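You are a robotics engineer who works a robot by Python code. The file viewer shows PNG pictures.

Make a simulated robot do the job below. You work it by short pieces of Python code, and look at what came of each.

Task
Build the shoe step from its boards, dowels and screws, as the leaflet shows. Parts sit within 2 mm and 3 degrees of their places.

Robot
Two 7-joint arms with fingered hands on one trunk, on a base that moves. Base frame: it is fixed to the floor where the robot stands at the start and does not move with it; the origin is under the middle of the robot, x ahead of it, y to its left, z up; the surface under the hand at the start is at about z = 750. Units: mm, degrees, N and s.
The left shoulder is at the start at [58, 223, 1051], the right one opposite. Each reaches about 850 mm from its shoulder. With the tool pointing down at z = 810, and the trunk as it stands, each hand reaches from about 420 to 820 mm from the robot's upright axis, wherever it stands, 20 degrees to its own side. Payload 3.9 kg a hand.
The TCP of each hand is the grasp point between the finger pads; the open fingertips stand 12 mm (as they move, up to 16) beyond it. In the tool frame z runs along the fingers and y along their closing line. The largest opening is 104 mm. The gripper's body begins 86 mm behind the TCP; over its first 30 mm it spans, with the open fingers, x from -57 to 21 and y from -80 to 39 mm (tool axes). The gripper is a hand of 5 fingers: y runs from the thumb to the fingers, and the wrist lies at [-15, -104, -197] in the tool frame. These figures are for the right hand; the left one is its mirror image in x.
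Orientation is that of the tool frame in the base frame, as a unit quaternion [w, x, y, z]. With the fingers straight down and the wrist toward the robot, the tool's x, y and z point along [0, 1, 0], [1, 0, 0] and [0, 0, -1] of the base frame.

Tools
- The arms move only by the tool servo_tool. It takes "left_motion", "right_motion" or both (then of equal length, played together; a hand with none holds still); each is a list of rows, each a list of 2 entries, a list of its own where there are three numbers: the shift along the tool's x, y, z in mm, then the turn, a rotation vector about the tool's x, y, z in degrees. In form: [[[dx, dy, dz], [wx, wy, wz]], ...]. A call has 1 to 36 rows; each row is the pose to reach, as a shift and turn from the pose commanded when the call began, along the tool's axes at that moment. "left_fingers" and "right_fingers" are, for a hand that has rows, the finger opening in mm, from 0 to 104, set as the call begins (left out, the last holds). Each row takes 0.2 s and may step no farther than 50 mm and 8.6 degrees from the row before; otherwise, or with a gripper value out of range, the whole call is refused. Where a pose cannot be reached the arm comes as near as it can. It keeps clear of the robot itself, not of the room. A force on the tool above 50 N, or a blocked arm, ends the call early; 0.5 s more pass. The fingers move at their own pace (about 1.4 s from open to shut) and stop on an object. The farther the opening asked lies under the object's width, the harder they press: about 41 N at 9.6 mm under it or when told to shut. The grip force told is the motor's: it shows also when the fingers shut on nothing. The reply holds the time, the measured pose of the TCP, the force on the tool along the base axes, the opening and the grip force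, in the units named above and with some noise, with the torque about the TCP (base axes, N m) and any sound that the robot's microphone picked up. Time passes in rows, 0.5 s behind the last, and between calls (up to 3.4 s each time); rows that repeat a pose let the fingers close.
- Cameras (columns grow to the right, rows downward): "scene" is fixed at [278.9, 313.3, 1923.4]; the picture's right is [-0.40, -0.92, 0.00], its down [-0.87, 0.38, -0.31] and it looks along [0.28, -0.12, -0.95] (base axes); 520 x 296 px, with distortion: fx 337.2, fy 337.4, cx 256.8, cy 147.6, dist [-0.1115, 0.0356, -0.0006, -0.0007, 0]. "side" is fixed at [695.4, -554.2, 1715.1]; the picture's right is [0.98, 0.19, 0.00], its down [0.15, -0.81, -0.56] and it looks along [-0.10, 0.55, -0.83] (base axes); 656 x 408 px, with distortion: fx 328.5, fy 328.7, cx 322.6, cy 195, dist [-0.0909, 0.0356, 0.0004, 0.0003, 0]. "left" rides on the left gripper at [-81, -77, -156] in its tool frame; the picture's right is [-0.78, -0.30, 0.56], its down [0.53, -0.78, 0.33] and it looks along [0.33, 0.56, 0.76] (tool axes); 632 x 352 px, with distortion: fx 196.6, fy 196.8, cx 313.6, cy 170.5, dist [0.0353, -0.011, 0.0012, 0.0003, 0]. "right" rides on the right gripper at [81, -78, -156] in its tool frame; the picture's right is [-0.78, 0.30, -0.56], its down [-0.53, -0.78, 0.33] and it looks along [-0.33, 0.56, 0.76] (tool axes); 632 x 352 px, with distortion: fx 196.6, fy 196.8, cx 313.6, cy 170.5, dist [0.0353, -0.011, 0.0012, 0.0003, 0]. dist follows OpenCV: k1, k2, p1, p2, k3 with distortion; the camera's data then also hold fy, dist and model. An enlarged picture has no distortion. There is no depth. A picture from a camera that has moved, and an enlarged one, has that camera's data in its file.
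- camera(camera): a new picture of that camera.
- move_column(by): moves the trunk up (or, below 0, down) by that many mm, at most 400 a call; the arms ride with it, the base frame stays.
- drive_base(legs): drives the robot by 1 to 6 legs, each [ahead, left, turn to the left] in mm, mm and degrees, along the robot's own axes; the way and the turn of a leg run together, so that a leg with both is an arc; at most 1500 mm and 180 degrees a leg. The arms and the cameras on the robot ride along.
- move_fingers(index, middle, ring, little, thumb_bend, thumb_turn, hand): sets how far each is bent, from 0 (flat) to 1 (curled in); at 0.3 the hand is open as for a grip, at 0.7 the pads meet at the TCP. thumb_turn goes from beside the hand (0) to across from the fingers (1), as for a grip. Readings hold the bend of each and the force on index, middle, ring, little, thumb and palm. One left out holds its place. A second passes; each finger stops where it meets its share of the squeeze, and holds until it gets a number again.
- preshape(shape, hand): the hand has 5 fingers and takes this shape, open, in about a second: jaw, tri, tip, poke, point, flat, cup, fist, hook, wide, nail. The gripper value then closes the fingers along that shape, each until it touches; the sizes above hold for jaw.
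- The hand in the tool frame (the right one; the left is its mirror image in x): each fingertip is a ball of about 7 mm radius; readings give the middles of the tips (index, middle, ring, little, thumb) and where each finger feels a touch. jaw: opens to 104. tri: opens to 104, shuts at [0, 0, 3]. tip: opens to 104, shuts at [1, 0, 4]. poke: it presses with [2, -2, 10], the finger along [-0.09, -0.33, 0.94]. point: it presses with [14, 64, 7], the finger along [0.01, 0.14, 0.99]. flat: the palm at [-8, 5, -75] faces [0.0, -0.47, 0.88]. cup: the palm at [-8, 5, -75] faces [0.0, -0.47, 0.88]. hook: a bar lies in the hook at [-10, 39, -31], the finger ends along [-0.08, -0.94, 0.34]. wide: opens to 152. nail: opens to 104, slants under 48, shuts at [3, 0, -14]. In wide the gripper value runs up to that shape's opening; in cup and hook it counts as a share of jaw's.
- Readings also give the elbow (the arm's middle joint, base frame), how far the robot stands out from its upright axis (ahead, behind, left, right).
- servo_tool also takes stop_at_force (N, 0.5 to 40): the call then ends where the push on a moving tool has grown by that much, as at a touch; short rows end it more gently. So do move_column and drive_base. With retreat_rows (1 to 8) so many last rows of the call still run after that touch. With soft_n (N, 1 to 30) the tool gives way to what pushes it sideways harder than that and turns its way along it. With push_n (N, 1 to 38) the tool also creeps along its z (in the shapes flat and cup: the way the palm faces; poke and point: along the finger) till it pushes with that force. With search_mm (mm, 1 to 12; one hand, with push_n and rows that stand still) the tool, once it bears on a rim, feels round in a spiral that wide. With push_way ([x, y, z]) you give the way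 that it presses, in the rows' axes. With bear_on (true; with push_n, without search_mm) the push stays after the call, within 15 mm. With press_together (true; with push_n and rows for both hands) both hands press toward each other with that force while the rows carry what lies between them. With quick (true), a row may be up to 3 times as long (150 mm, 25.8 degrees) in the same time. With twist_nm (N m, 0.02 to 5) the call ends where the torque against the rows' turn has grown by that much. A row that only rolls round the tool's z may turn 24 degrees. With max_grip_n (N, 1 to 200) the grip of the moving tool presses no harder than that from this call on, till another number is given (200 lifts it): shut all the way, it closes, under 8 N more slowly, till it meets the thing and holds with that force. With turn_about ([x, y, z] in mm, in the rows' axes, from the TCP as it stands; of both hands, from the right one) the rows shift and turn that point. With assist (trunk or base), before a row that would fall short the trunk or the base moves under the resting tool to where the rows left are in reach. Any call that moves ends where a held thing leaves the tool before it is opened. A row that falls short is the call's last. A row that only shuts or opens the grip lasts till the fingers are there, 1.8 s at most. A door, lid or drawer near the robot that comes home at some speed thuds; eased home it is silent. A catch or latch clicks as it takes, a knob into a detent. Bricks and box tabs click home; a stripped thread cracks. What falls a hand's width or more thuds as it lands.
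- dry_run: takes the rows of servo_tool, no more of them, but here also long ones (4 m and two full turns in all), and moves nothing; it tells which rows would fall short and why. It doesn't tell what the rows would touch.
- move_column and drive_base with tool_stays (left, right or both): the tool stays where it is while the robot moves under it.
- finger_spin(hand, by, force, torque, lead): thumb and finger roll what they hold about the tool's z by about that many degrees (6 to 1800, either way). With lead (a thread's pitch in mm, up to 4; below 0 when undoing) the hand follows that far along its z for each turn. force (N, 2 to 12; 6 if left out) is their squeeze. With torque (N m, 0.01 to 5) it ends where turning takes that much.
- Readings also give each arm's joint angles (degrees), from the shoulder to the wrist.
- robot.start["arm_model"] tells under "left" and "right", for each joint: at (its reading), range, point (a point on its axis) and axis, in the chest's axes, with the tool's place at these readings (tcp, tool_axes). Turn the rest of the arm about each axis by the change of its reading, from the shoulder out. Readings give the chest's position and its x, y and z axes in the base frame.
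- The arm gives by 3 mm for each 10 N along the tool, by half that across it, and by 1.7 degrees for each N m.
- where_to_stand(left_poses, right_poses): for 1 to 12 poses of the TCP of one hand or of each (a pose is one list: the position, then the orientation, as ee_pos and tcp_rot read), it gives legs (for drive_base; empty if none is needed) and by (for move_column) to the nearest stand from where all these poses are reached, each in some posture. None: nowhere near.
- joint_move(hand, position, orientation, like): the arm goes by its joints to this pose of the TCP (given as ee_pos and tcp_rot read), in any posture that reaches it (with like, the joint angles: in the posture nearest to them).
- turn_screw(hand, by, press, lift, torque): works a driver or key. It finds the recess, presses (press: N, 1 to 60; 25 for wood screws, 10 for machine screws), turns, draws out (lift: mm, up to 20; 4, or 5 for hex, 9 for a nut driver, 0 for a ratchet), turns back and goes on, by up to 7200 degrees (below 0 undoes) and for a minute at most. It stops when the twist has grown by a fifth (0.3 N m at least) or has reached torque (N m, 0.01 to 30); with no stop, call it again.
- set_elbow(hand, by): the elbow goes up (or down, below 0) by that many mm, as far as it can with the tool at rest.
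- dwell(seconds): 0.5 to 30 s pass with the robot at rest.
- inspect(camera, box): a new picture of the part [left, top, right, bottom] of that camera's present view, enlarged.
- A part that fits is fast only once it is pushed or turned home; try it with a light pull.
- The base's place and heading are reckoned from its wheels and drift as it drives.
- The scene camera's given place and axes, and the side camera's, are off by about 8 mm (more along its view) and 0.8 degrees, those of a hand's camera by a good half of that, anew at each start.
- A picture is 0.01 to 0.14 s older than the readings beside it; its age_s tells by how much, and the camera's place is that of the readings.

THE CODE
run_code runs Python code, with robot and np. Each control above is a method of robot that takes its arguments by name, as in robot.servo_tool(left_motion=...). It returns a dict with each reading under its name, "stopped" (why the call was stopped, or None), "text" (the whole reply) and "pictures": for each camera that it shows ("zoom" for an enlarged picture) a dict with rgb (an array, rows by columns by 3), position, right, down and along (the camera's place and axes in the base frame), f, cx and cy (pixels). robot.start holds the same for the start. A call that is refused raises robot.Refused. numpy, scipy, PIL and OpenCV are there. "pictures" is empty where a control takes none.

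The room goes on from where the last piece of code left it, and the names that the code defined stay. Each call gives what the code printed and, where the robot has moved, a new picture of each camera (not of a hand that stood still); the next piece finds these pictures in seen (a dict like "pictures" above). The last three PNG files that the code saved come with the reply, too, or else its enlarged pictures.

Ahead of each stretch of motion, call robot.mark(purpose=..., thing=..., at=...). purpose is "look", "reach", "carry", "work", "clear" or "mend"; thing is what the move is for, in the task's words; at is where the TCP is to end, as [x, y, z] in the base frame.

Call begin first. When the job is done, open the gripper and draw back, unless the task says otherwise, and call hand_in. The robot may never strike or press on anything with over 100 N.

Request:
begin()

```text
The code runs in /workdir/runs/start0.
time_s: 0.0
left_ee_pos: [618.3, 90.0, 1002.0]
left_tcp_rot: [-0.001, 0.708, 0.707, 0.0]
left_wrist_force: [-0.3, 0.1, 0.5]
left_moment: [0.0, 0.0, -0.01]
left_finger_gap: 103.6
left_grasp_force: 0.2
left_shape: jaw
left_bend: [0.3, 0.3, 0.3, 0.3, 0.3, 0.97]
left_finger forces: [0.0, 0.0, 0.0, 0.0, 0.0, 0.1]
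left_fingertips: [[-6.1, 58.3, 3.0], [11.9, 59.1, 4.5], [28.0, 60.5, -0.5], [43.6, 57.0, -18.7], [0.0, -58.7, 2.9]]
left_joint angles: [82.9, 7.4, -31.4, 84.7, 25.3, -112.1, 32.9]
left_elbow: [376.4, 252.8, 972.9]
right_ee_pos: [432.8, -281.2, 977.1]
right_tcp_rot: [0.0, 0.707, 0.707, -0.001]
right_wrist_force: [0.1, -1.0, 0.5]
right_moment: [-0.01, 0.0, 0.01]
right_finger_gap: 103.6
right_grasp_force: 0.0
right_shape: jaw
right_bend: [0.3, 0.3, 0.3, 0.3, 0.3, 0.97]
right_finger forces: [0.0, 0.0, 0.0, 0.0, 0.0, 0.0]
right_fingertips: [[5.3, 58.0, 3.4], [-11.8, 59.9, 4.7], [-27.7, 59.2, 0.1], [-42.6, 56.9, -19.0], [0.6, -59.1, 1.6]]
right_joint angles: [2.2, 126.4, 18.4, 129.5, 91.5, -50.0, 58.9]
right_elbow: [104.9, -484.0, 1245.3]
trunk travel left (down, up): [-175.0, 216.0]
robot x, y, heading: [0.2, -2.1, 0.0]
stands out: [694.0, 424.0, 324.0, 564.0]
chest position: [19.6, -1.2, 1058.8]
chest axes: [[0.9859, 0.0001, -0.1674], [0.0, 1.0, 0.0006], [0.1674, -0.0006, 0.9859]]
at 0 s; pictures: scene, right, left, side
```

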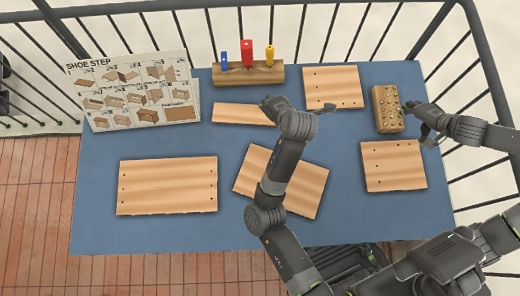

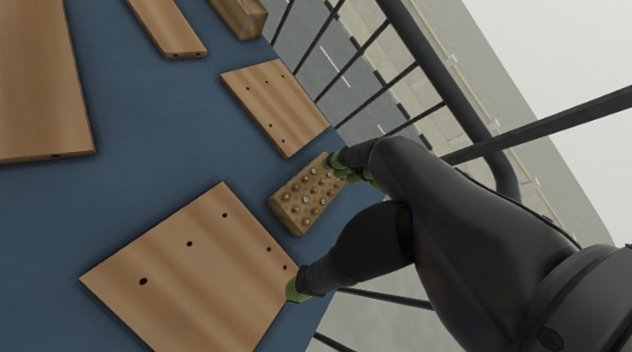

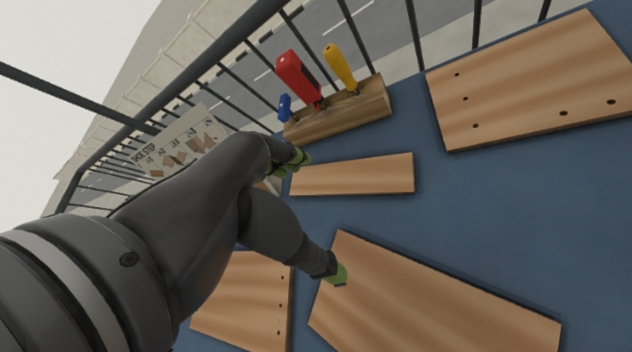

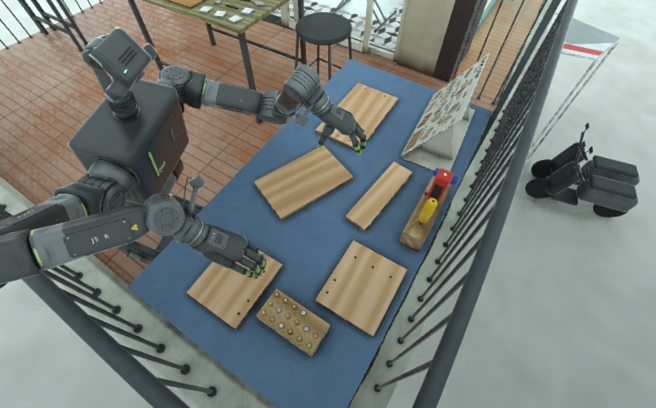

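```python
from PIL import Image
import cv2, os
print(os.getcwd())
def save(p,name):
    Image.fromarray(np.asarray(p['rgb']).astype(np.uint8)).save(name)
r=robot.inspect(camera='scene',box=[55,40,210,140])
z=r['pictures']['zoom']; print(z['rgb'].shape,{k:v for k,v in z.items() if k!='rgb'})
save(z,'leaf.png')
print(r['text'])
print(robot.start.keys())
```

```text
/workdir/runs/start0
(295, 520, 3) {'position': array([ 278.9,  313.3, 1923.4]), 'right': array([-0.3996, -0.9167,  0.    ]), 'down': array([-0.8721,  0.3802, -0.308 ]), 'along': array([ 0.2823, -0.1231, -0.9514]), 'f': 949.0, 'cx': 623.3, 'cy': 316.7, 'age_s': 0.09}
2.81 times; it has an f, cx and cy of its own
dict_keys(['stopped', 'text', 'time_s', 'left_ee_pos', 'left_tcp_rot', 'left_wrist_force', 'left_moment', 'left_finger_gap', 'left_grasp_force', 'left_shape', 'left_bend', 'left_finger forces', 'left_fingertips', 'left_joint angles', 'left_elbow', 'right_ee_pos', 'right_tcp_rot', 'right_wrist_force', 'right_moment', 'right_finger_gap', 'right_grasp_force', 'right_shape', 'right_bend', 'right_finger forces', 'right_fingertips', 'right_joint angles', 'right_elbow', 'trunk travel left (down, up)', 'robot x, y, heading', 'stands out', 'chest position', 'chest axes', 'pictures', 'arm_model'])
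at 0 s; pictures: leaf.png
```

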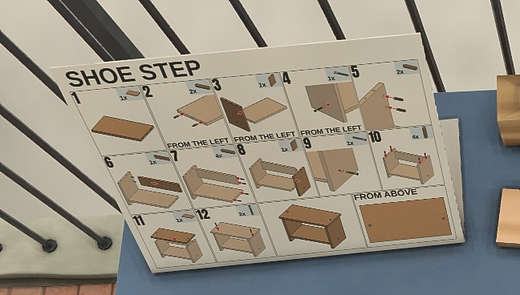

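```python
def zoom(cam,box,name,scale=2):
    r=robot.inspect(camera=cam,box=box)
    z=r['pictures']['zoom']
    im=Image.fromarray(np.asarray(z['rgb']).astype(np.uint8))
    if scale!=1: im=im.resize((int(im.width*scale),int(im.height*scale)),Image.LANCZOS)
    im.save(name)
    return z
z=zoom('scene',[66,58,146,103],'l1.png',2.5)
z=zoom('scene',[122,52,202,97],'l2.png',2.5)
z=zoom('scene',[76,90,156,135],'l3.png',2.5)
```

```text
at 0 s; pictures: l1.png, l2.png, l3.png
```

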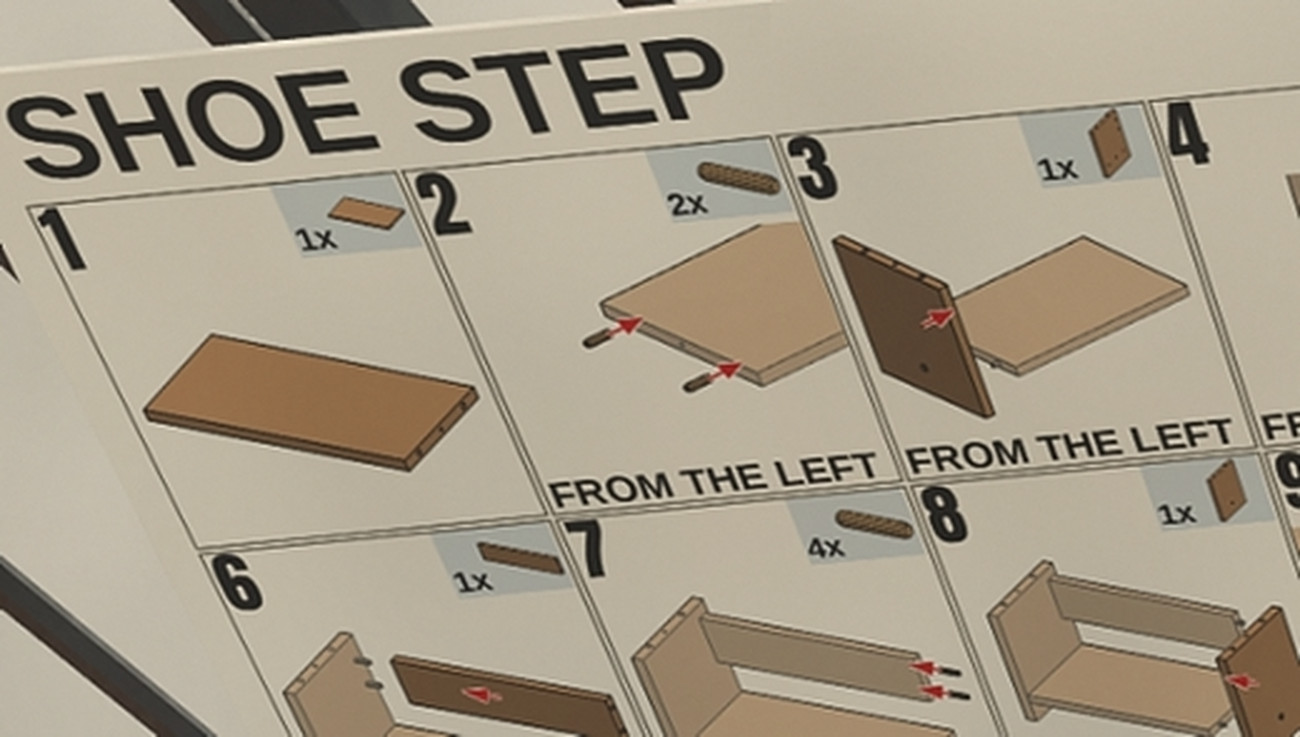

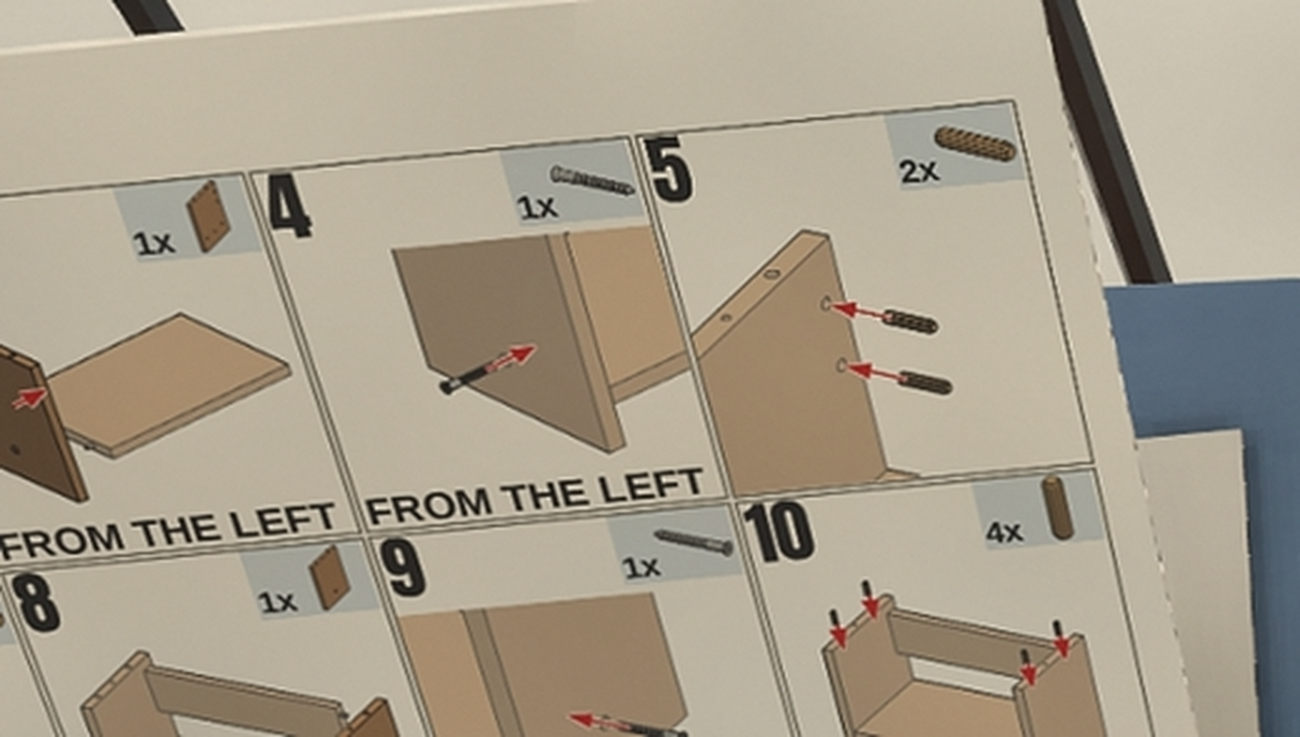

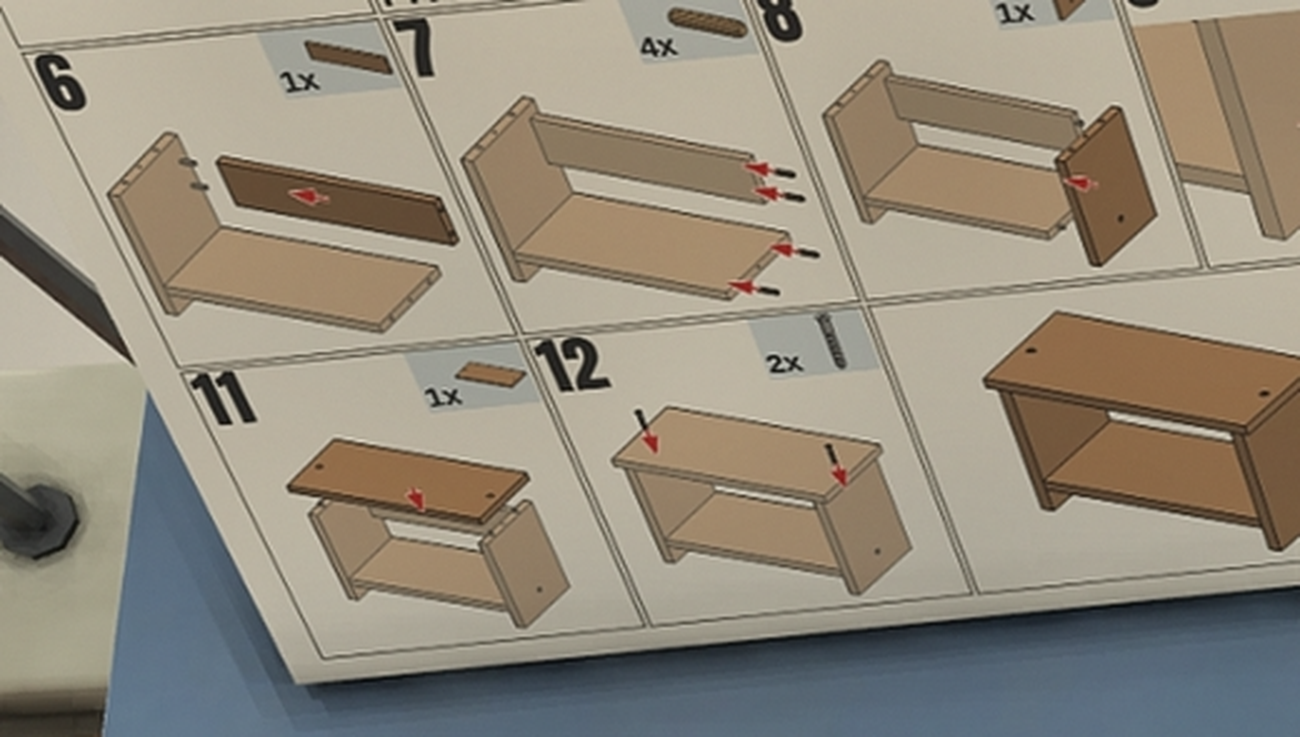

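```python
z=zoom('scene',[130,82,210,127],'l1.png',2.5)
z=zoom('scene',[350,80,437,135],'l2.png',2.5)
z=zoom('scene',[205,35,295,90],'l3.png',2.5)
```

```text
at 0 s; pictures: l1.png, l2.png, l3.png
```

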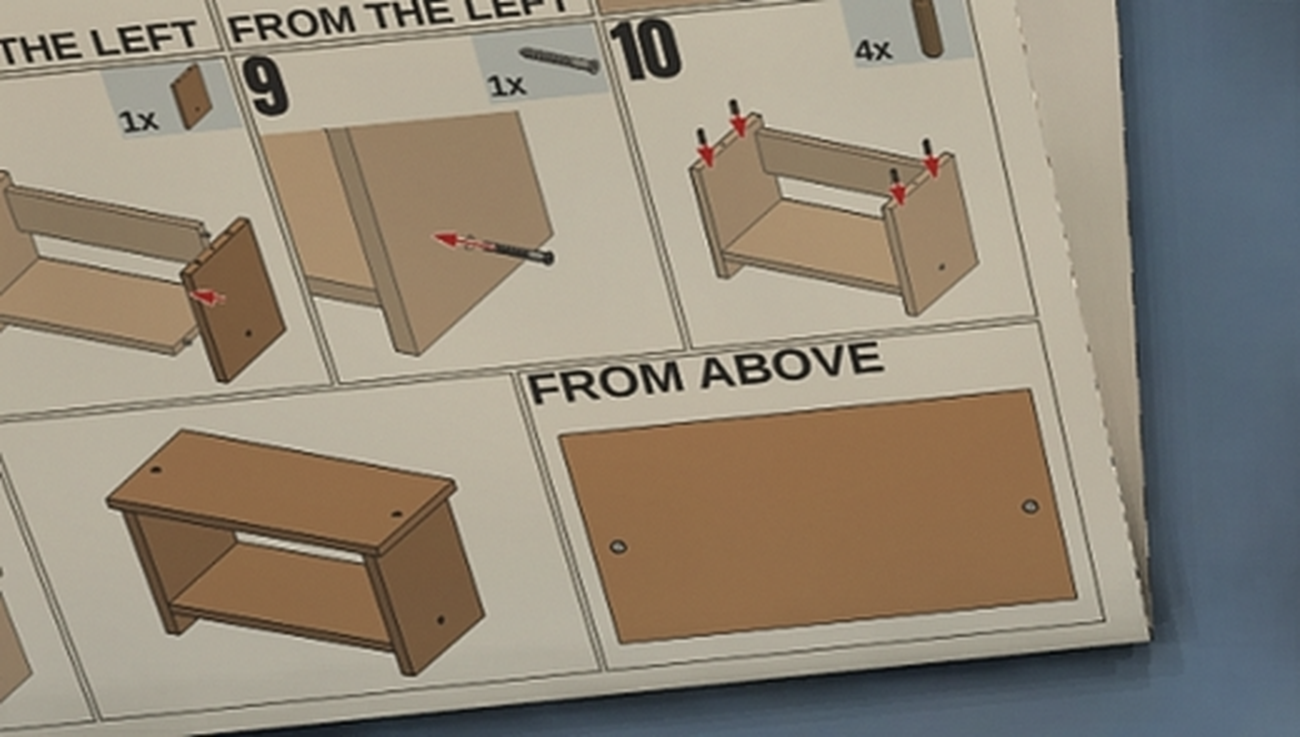

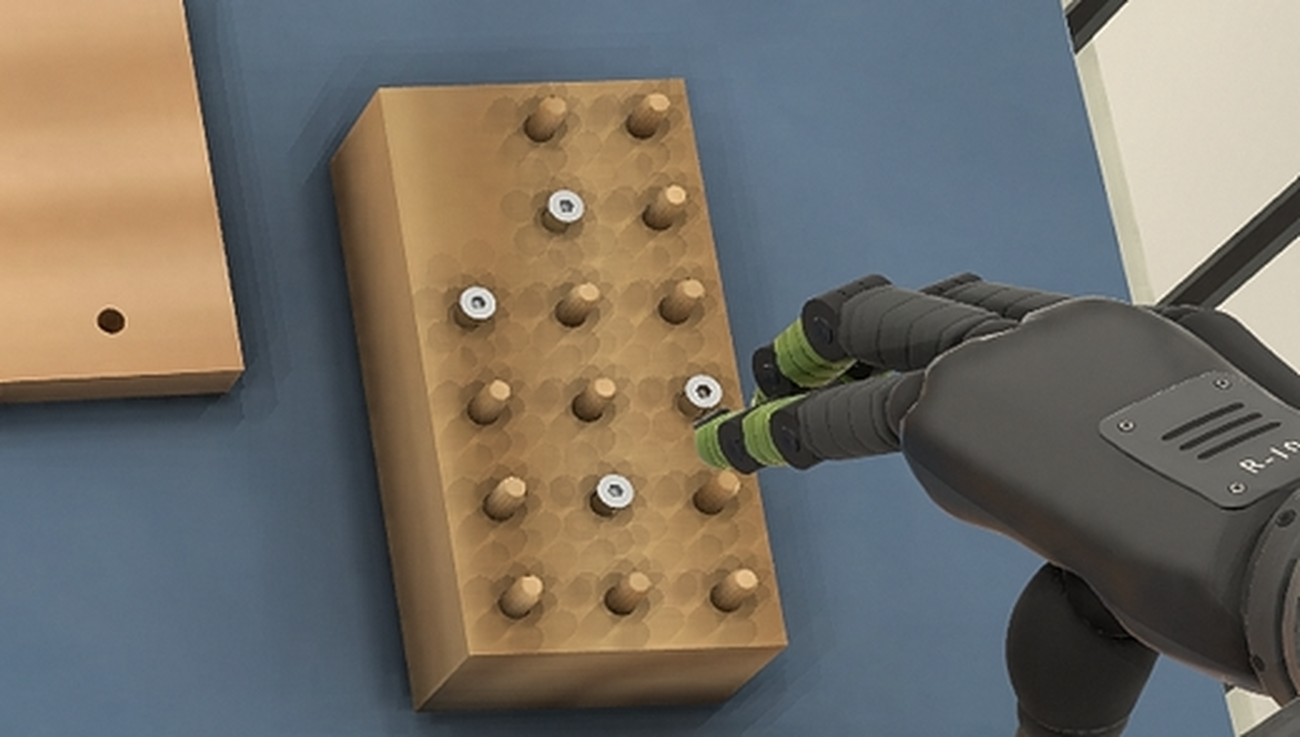

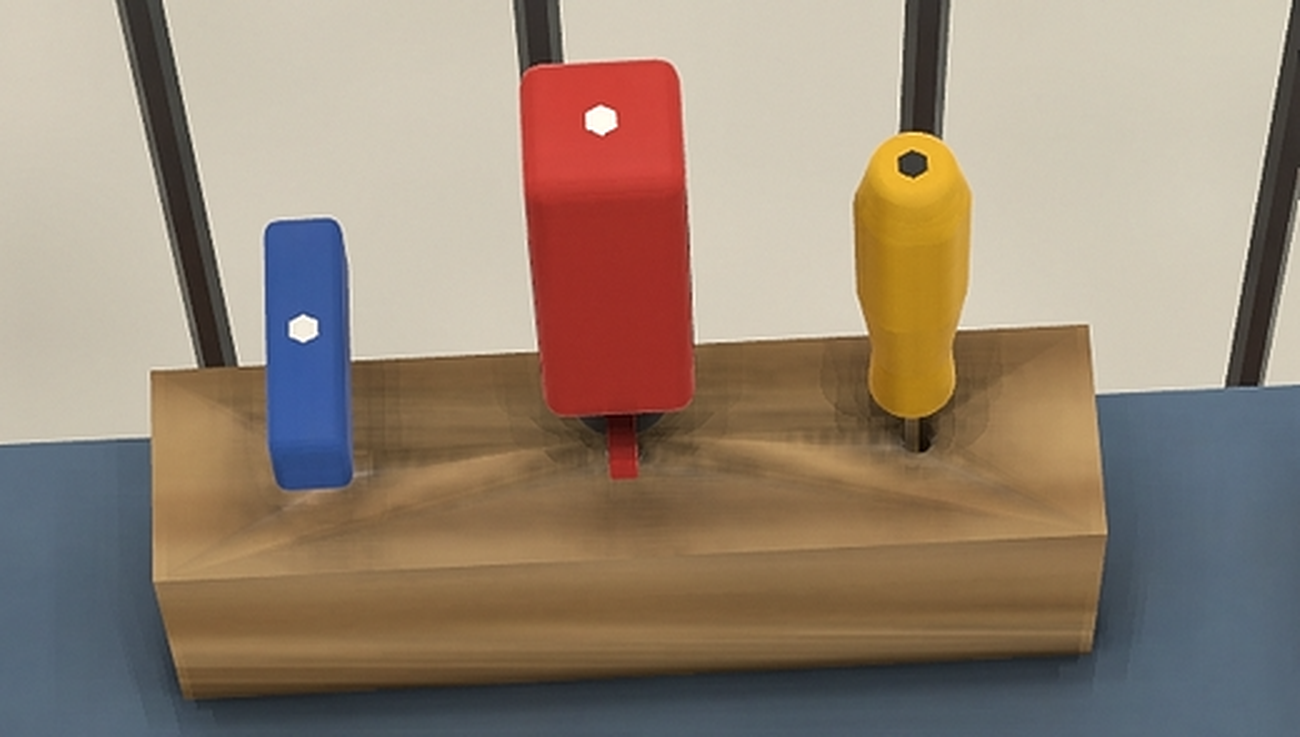

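```python
z=zoom('side',[240,285,350,360],'l1.png',2)
z=zoom('right',[255,145,365,240],'l2.png',2)
z=zoom('left',[260,35,400,150],'l3.png',2)
```

```text
at 0 s; pictures: l1.png, l2.png, l3.png
```

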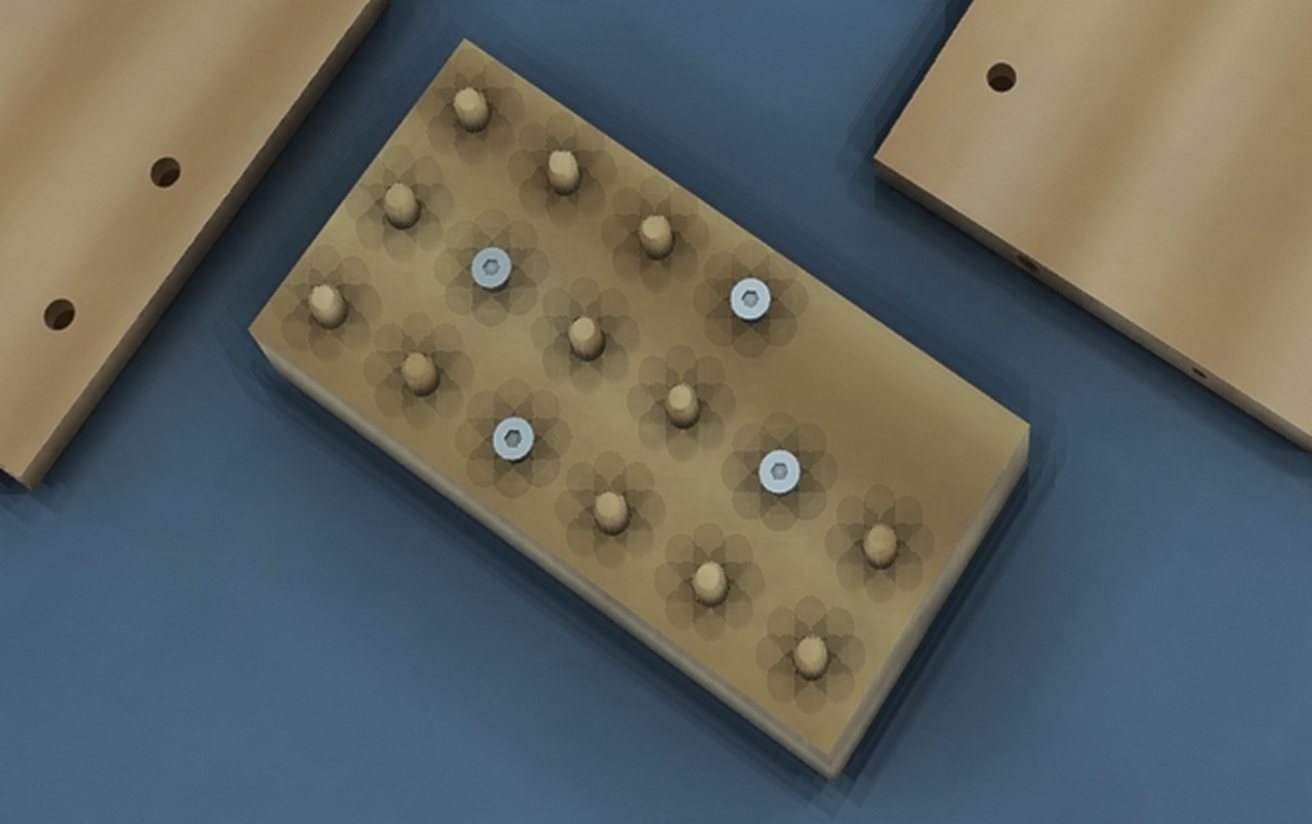

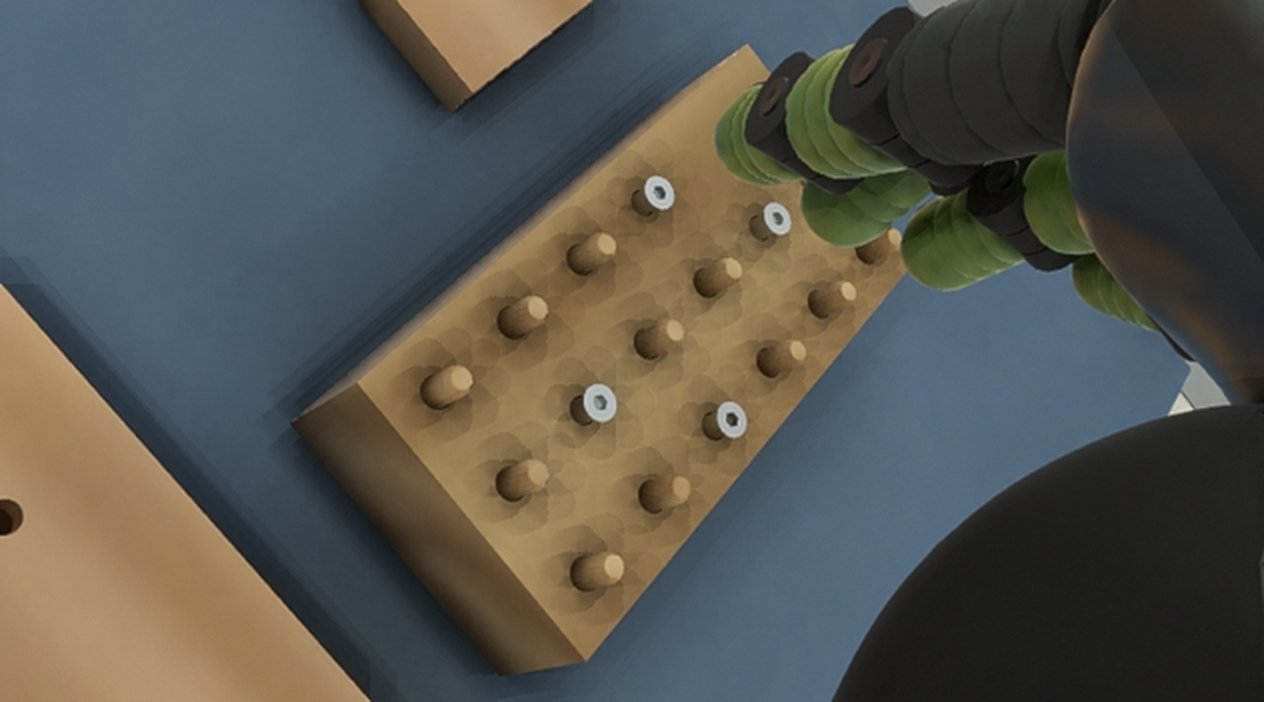

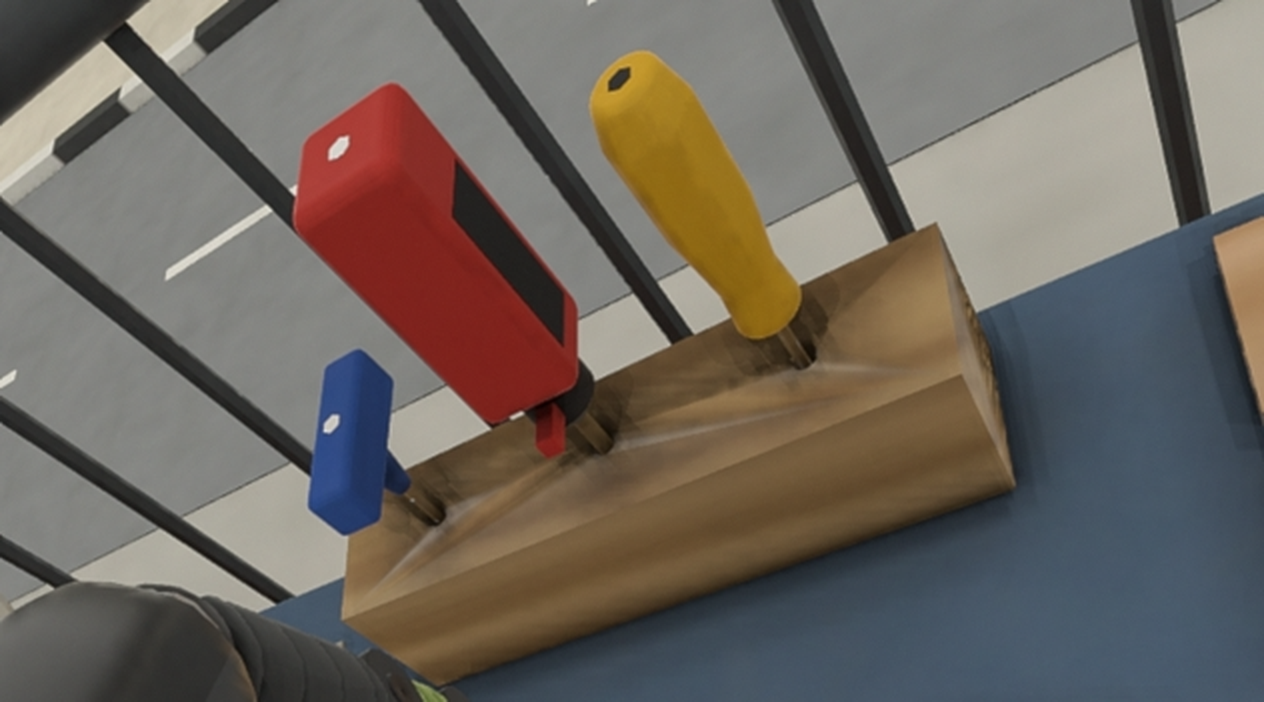

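```python
z=zoom('scene',[290,55,390,118],'l1.png',2.5)
z=zoom('scene',[345,132,445,198],'l2.png',2.5)
z=zoom('scene',[105,145,230,222],'l3.png',2.5)
```

```text
at 0 s; pictures: l1.png, l2.png, l3.png
```

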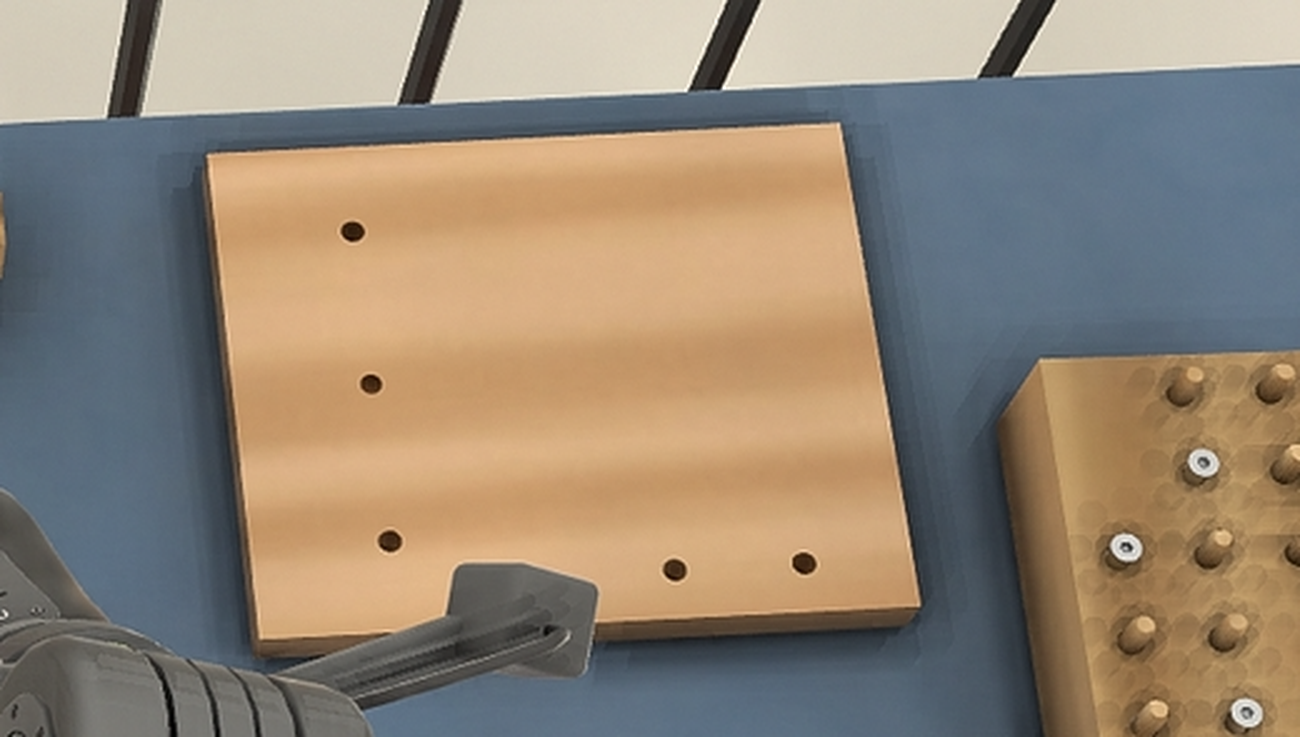

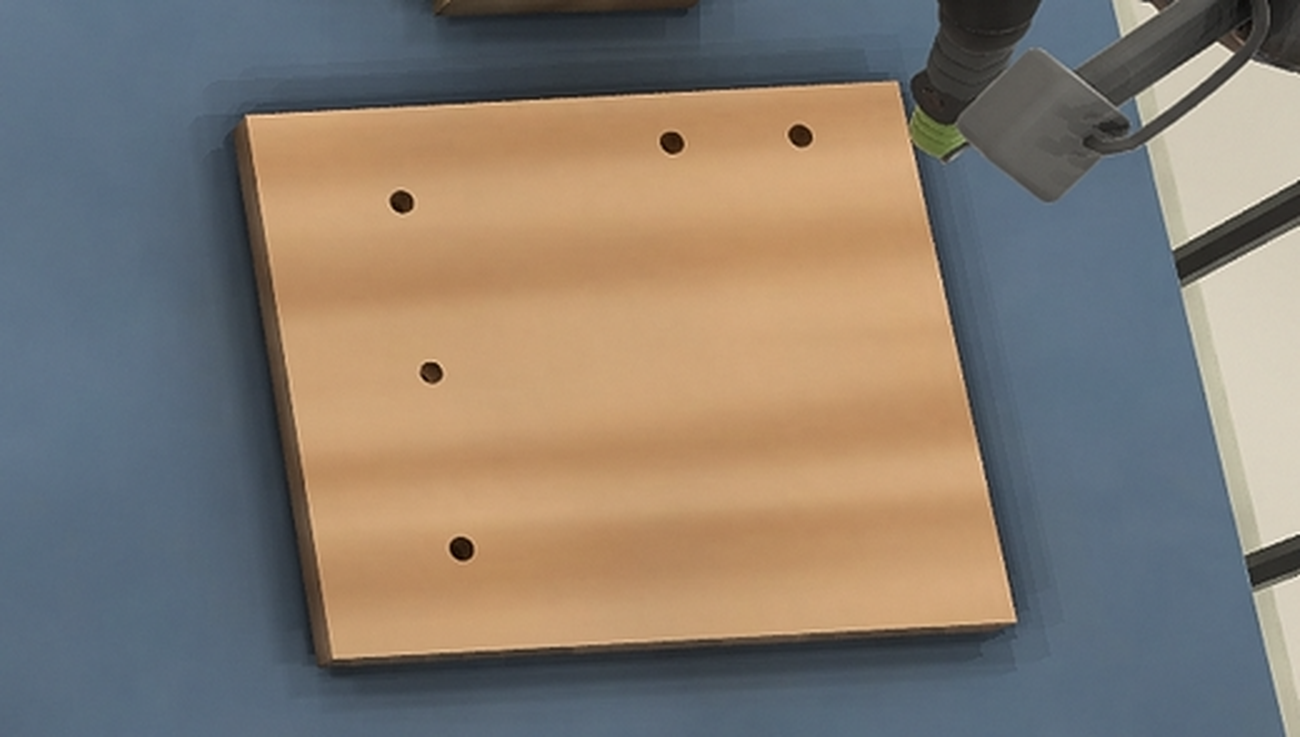

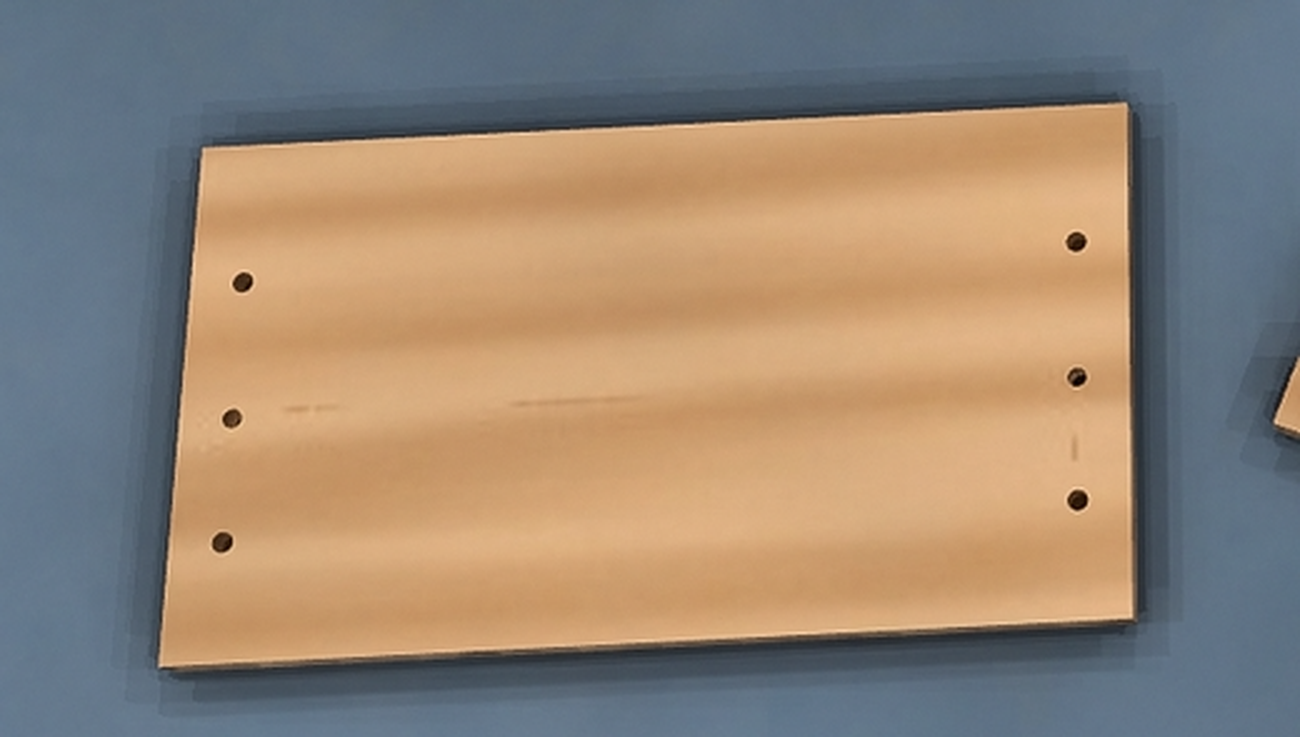

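```python
z=zoom('side',[290,230,430,345],'l1.png',2)
z=zoom('side',[240,135,430,240],'l2.png',2)
z=zoom('side',[170,240,310,335],'l3.png',2)
```

```text
at 0 s; pictures: l1.png, l2.png, l3.png
```

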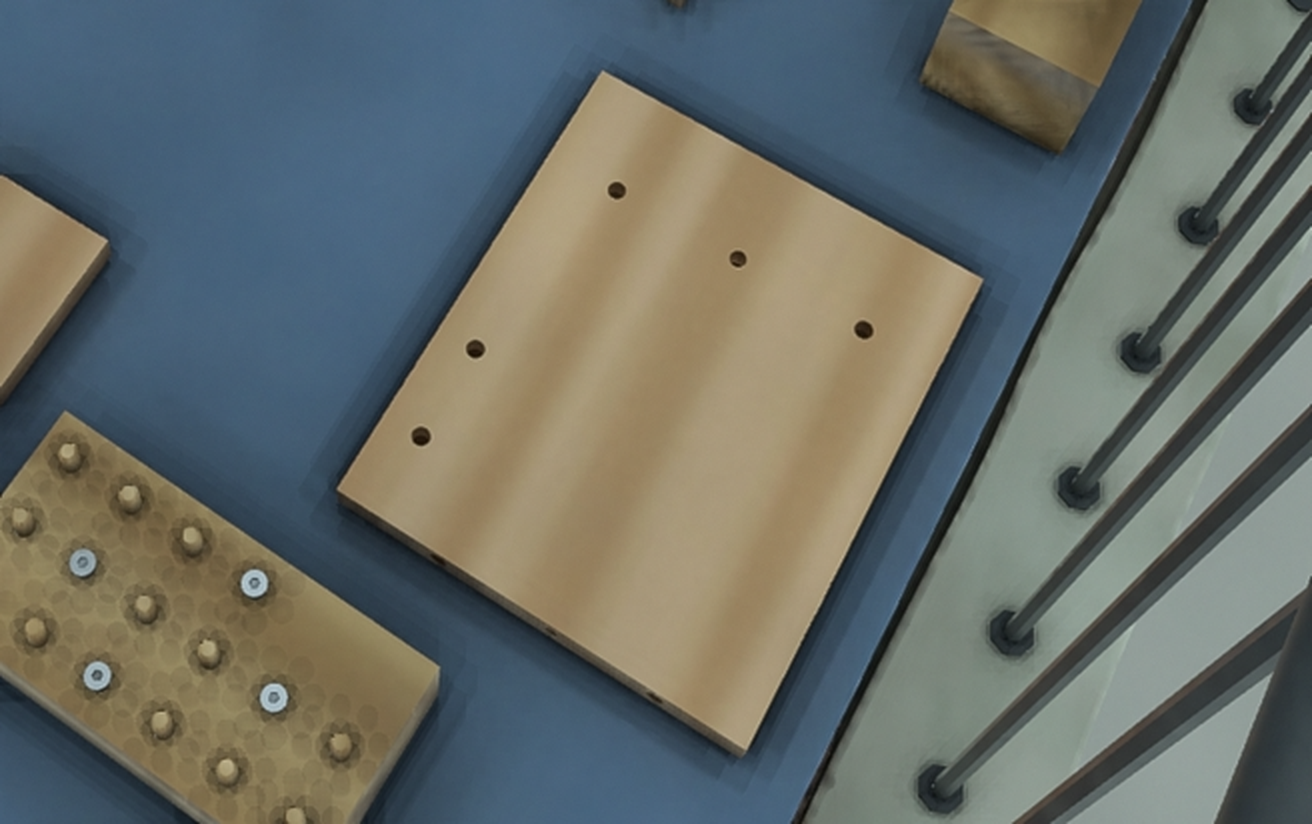

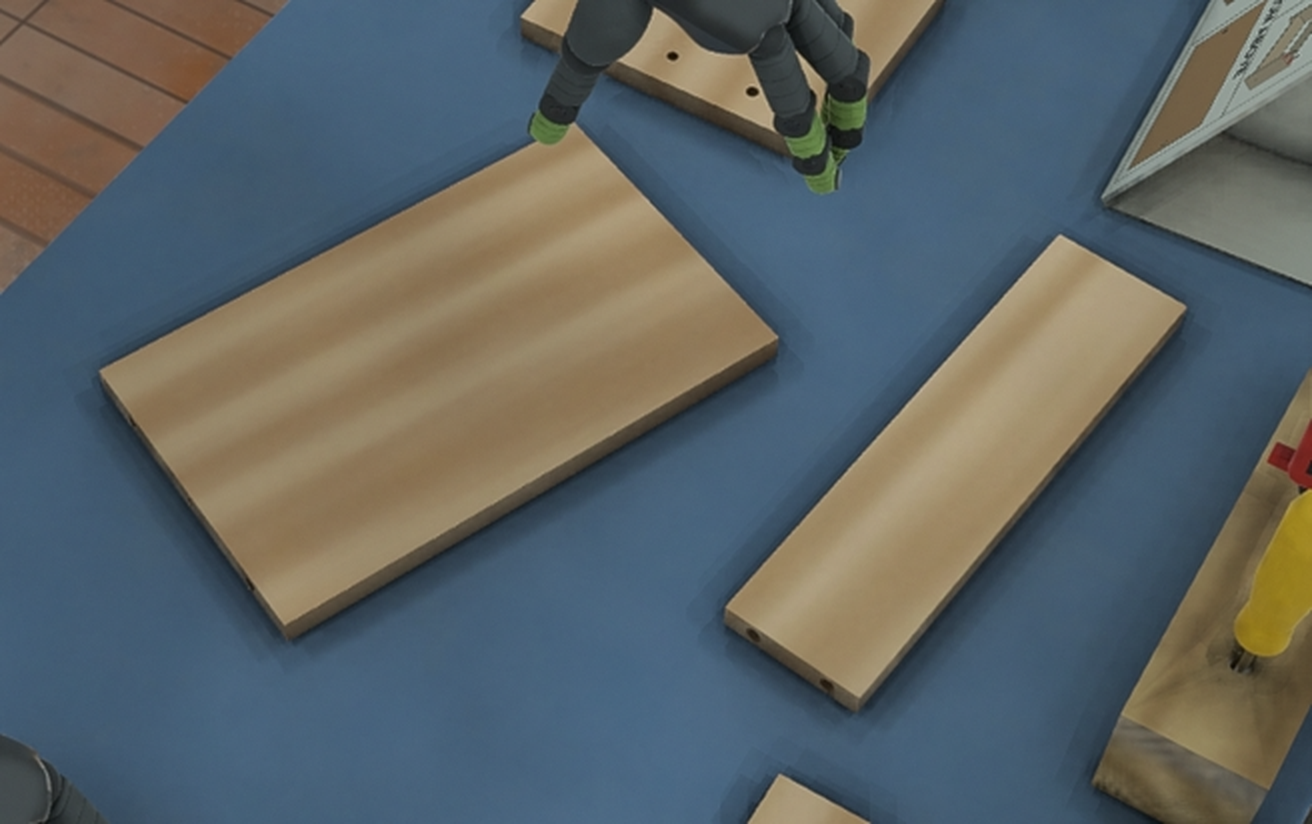

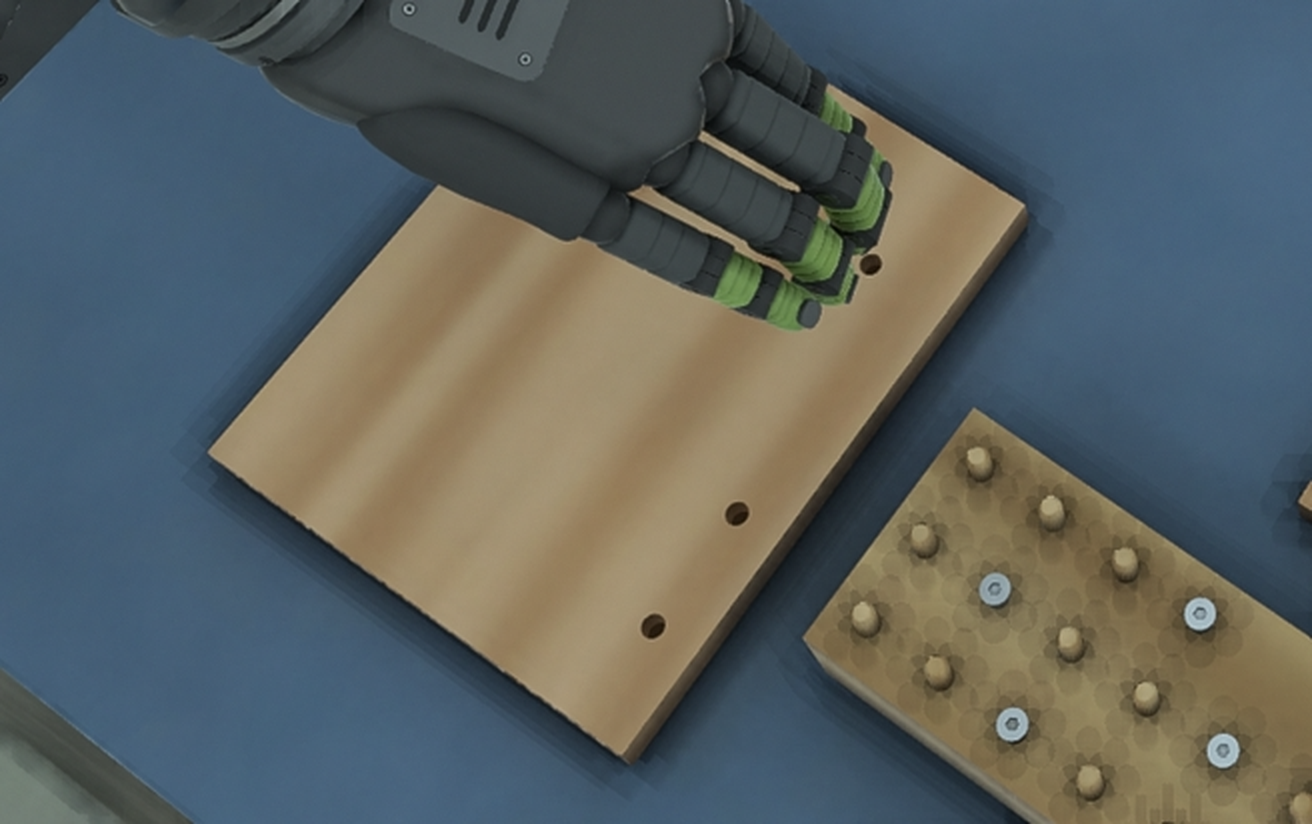

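```python
from scipy.spatial.transform import Rotation as Rot
np.set_printoptions(precision=2,suppress=True,linewidth=160)
for k,p in robot.start['pictures'].items():
    print(k,{a:b for a,b in p.items() if a!='rgb'})
print(robot.start['arm_model'])
import time
```

```text
scene {'position': array([ 278.9,  313.3, 1923.4]), 'right': array([-0.4 , -0.92,  0.  ]), 'down': array([-0.87,  0.38, -0.31]), 'along': array([ 0.28, -0.12, -0.95]), 'f': 337.2, 'cx': 256.8, 'cy': 147.6, 'fy': 337.4, 'dist': array([-0.11,  0.04, -0.  , -0.  ,  0.  ]), 'model': 'radial', 'age_s': 0.09}
right {'position': array([ 355.6, -198.4, 1131.6]), 'right': array([ 0.29, -0.78,  0.56]), 'down': array([-0.78, -0.53, -0.33]), 'along': array([ 0.56, -0.33, -0.76]), 'f': 196.6, 'cx': 313.6, 'cy': 170.5, 'fy': 196.8, 'dist': array([ 0.04, -0.01,  0.  ,  0.  ,  0.  ]), 'model': 'radial', 'age_s': 0.089}
left {'position': array([ 539.7,    9.4, 1155.9]), 'right': array([-0.3 , -0.78, -0.56]), 'down': array([-0.78,  0.53, -0.33]), 'along': array([ 0.56,  0.34, -0.76]), 'f': 196.6, 'cx': 313.6, 'cy': 170.5, 'fy': 196.8, 'dist': array([ 0.04, -0.01,  0.  ,  0.  ,  0.  ]), 'model': 'radial', 'age_s': 0.089}
side {'position': array([ 695.4, -554.2, 1715.1]), 'right': array([0.98, 0.19, 0.  ]), 'down': array([ 0.15, -0.81, -0.56]), 'along': array([-0.1 ,  0.55, -0.83]), 'f': 328.5, 'cx': 322.6, 'cy': 195.0, 'fy': 328.7, 'dist': array([-0.09,  0.04,  0.  ,  0.  ,  0.  ]), 'model': 'radial', 'age_s': 0.106}
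{'left': {'at': [82.86, 7.38, -31.42, 84.74, 25.34, -112.07, 32.89], 'range': [[-66.0, 170.0], [-23.0, 147.0], [-147.0, 147.0], [2.0, 144.0], [-164.0, 164.0], [-115.0, 115.0], [-172.0, 172.0]], 'point': [[39.2, 154.2, -0.5], [39.2, 223.7, -0.5], [135.9, 236.3, -12.6], [365.0, 255.4, -23.8], [409.6, 210.2, 51.9], [463.3, 106.9, 221.4], [503.3, 106.9, 183.6]], 'axis': [[-0.0001, -1.0, 0.0006], [0.1234, 0.0006, 0.9924], [-0.9842, -0.1283, 0.1224], [0.0444, -0.8466, -0.5303], [-0.2612, 0.5025, -0.8242], [-0.3726, -0.8401, -0.3942], [-0.727, 0.0003, 0.6866]], 'slides': [False, False, False, False, False, False, False], 'tcp': [599.3, 91.8, 44.4], 'tool_axes': [[-0.0003, 1.0, -0.0007], [0.9859, 0.0004, 0.1674], [0.1674, -0.0007, -0.9859]]}, 'right': {'at': [2.2, 126.44, 18.39, 129.53, 91.52, -50.04, 58.93], 'range': [[-66.0, 170.0], [-23.0, 147.0], [-147.0, 147.0], [2.0, 144.0], [-164.0, 164.0], [-115.0, 115.0], [-172.0, 172.0]], 'point': [[39.1, -152.9, -0.3], [39.1, -222.4, -0.3], [36.8, -301.5, 58.1], [50.2, -482.1, 200.1], [133.3, -428.6, 198.1], [285.1, -293.6, 166.5], [325.1, -293.6, 128.7]], 'axis': [[-0.0001, -1.0, 0.0006], [-0.9992, 0.0001, -0.0392], [-0.0234, -0.8041, 0.594], [-0.3452, 0.5641, 0.7501], [0.7385, 0.6565, -0.1538], [0.5881, -0.5157, 0.623], [0.727, -0.0004, -0.6866]], 'slides': [False, False, False, False, False, False, False], 'tcp': [421.1, -278.7, -10.5], 'tool_axes': [[-0.0001, 1.0, -0.0007], [0.9859, 0.0002, 0.1674], [0.1674, -0.0006, -0.9859]]}}
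at 0 s; pictures: none, as the robot has not moved
```

```python
lib = r'''
import numpy as np, cv2, pickle, os
from PIL import Image, ImageDraw
from scipy.spatial.transform import Rotation as Rot
from scipy.optimize import least_squares
A=np.array
def unit(v):
    v=np.asarray(v,float); return v/np.linalg.norm(v)
def camR(p):
    R=np.stack([p['right'],p['down'],p['along']],1).astype(float)
    u,s,vt=np.linalg.svd(R); return u@vt
def q2R(q): return Rot.from_quat([q[1],q[2],q[3],q[0]]).as_matrix()
def R2q(R):
    x,y,z,w=Rot.from_matrix(R).as_quat(); return [float(w),float(x),float(y),float(z)]
def rv(v): return Rot.from_rotvec(np.radians(np.asarray(v,float))).as_matrix()
def Rz(a): return rv([0,0,a])
def Rx(a): return rv([a,0,0])
def Ry(a): return rv([0,a,0])
def logR(R): return np.degrees(Rot.from_matrix(R).as_rotvec())
'''
open('lib0.py','w').write(lib); exec(lib)
def mosaic(cam,box,mag=6):
    W,H={'scene':(520,296),'side':(656,408),'left':(632,352),'right':(632,352)}[cam]
    p0=robot.start['pictures'][cam]; F=p0['f']*mag
    tw,th=W/mag,H/mag
    tiles=[]
    nx=max(1,int(np.ceil((box[2]-box[0]-tw)/(tw*0.8)))+1); ny=max(1,int(np.ceil((box[3]-box[1]-th)/(th*0.75)))+1)
    xs=np.linspace(box[0],box[2]-tw,nx) if nx>1 else [(box[0]+box[2]-tw)/2]
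    ys=np.linspace(box[1],box[3]-th,ny) if ny>1 else [(box[1]+box[3]-th)/2]
    for y in ys:
        for x in xs:
            x=min(max(x,0),W-tw); y=min(max(y,0),H-th)
            z=robot.inspect(camera=cam,box=[float(x),float(y),float(x+tw),float(y+th)])['pictures']['zoom']; tiles.append(z)
    ex=[]
    for z in tiles:
        h,w=z['rgb'].shape[:2]
        ex.append([(0-z['cx'])/z['f']*F,(0-z['cy'])/z['f']*F,(w-1-z['cx'])/z['f']*F,(h-1-z['cy'])/z['f']*F])
    ex=A(ex); x0=np.floor(ex[:,0].min()); y0=np.floor(ex[:,1].min()); Wc=int(ex[:,2].max()-x0); Hc=int(ex[:,3].max()-y0)
    acc=np.zeros((Hc,Wc,3),np.float32); wt=np.zeros((Hc,Wc),np.float32)
    for z in tiles:
        h,w=z['rgb'].shape[:2]; s=F/z['f']
        M=A([[s,0,-z['cx']*s-x0],[0,s,-z['cy']*s-y0]])
        m=np.minimum.outer(np.minimum(np.arange(h),np.arange(h)[::-1]),np.minimum(np.arange(w),np.arange(w)[::-1])).astype(np.float32)
        im=cv2.warpAffine(z['rgb'].astype(np.float32),M,(Wc,Hc),flags=cv2.INTER_CUBIC); mm=cv2.warpAffine(m,M,(Wc,Hc))
        acc+=im*mm[...,None]; wt+=mm
    out=np.clip(acc/np.maximum(wt,1e-6)[...,None],0,255).astype(np.uint8)
    z=tiles[0]
    return dict(rgb=out,position=z['position'],right=z['right'],down=z['down'],along=z['along'],f=F,cx=-x0,cy=-y0,cam=cam)
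t=time.time()
M0={}
M0['scene']=mosaic('scene',[60,25,470,265]); print(time.time()-t,M0['scene']['rgb'].shape)
M0['side']=mosaic('side',[120,45,500,408]); print(time.time()-t,M0['side']['rgb'].shape)
Image.fromarray(M0['scene']['rgb']).resize((1500,int(1500*M0['scene']['rgb'].shape[0]/M0['scene']['rgb'].shape[1])),Image.LANCZOS).save('a.png')
Image.fromarray(M0['side']['rgb']).resize((1300,int(1300*M0['side']['rgb'].shape[0]/M0['side']['rgb'].shape[1])),Image.LANCZOS).save('b.png')
```

```text
39.831937074661255 (1521, 2593, 3)
81.51783466339111 (2289, 2422, 3)
at 0 s; pictures: a.png, b.png
```

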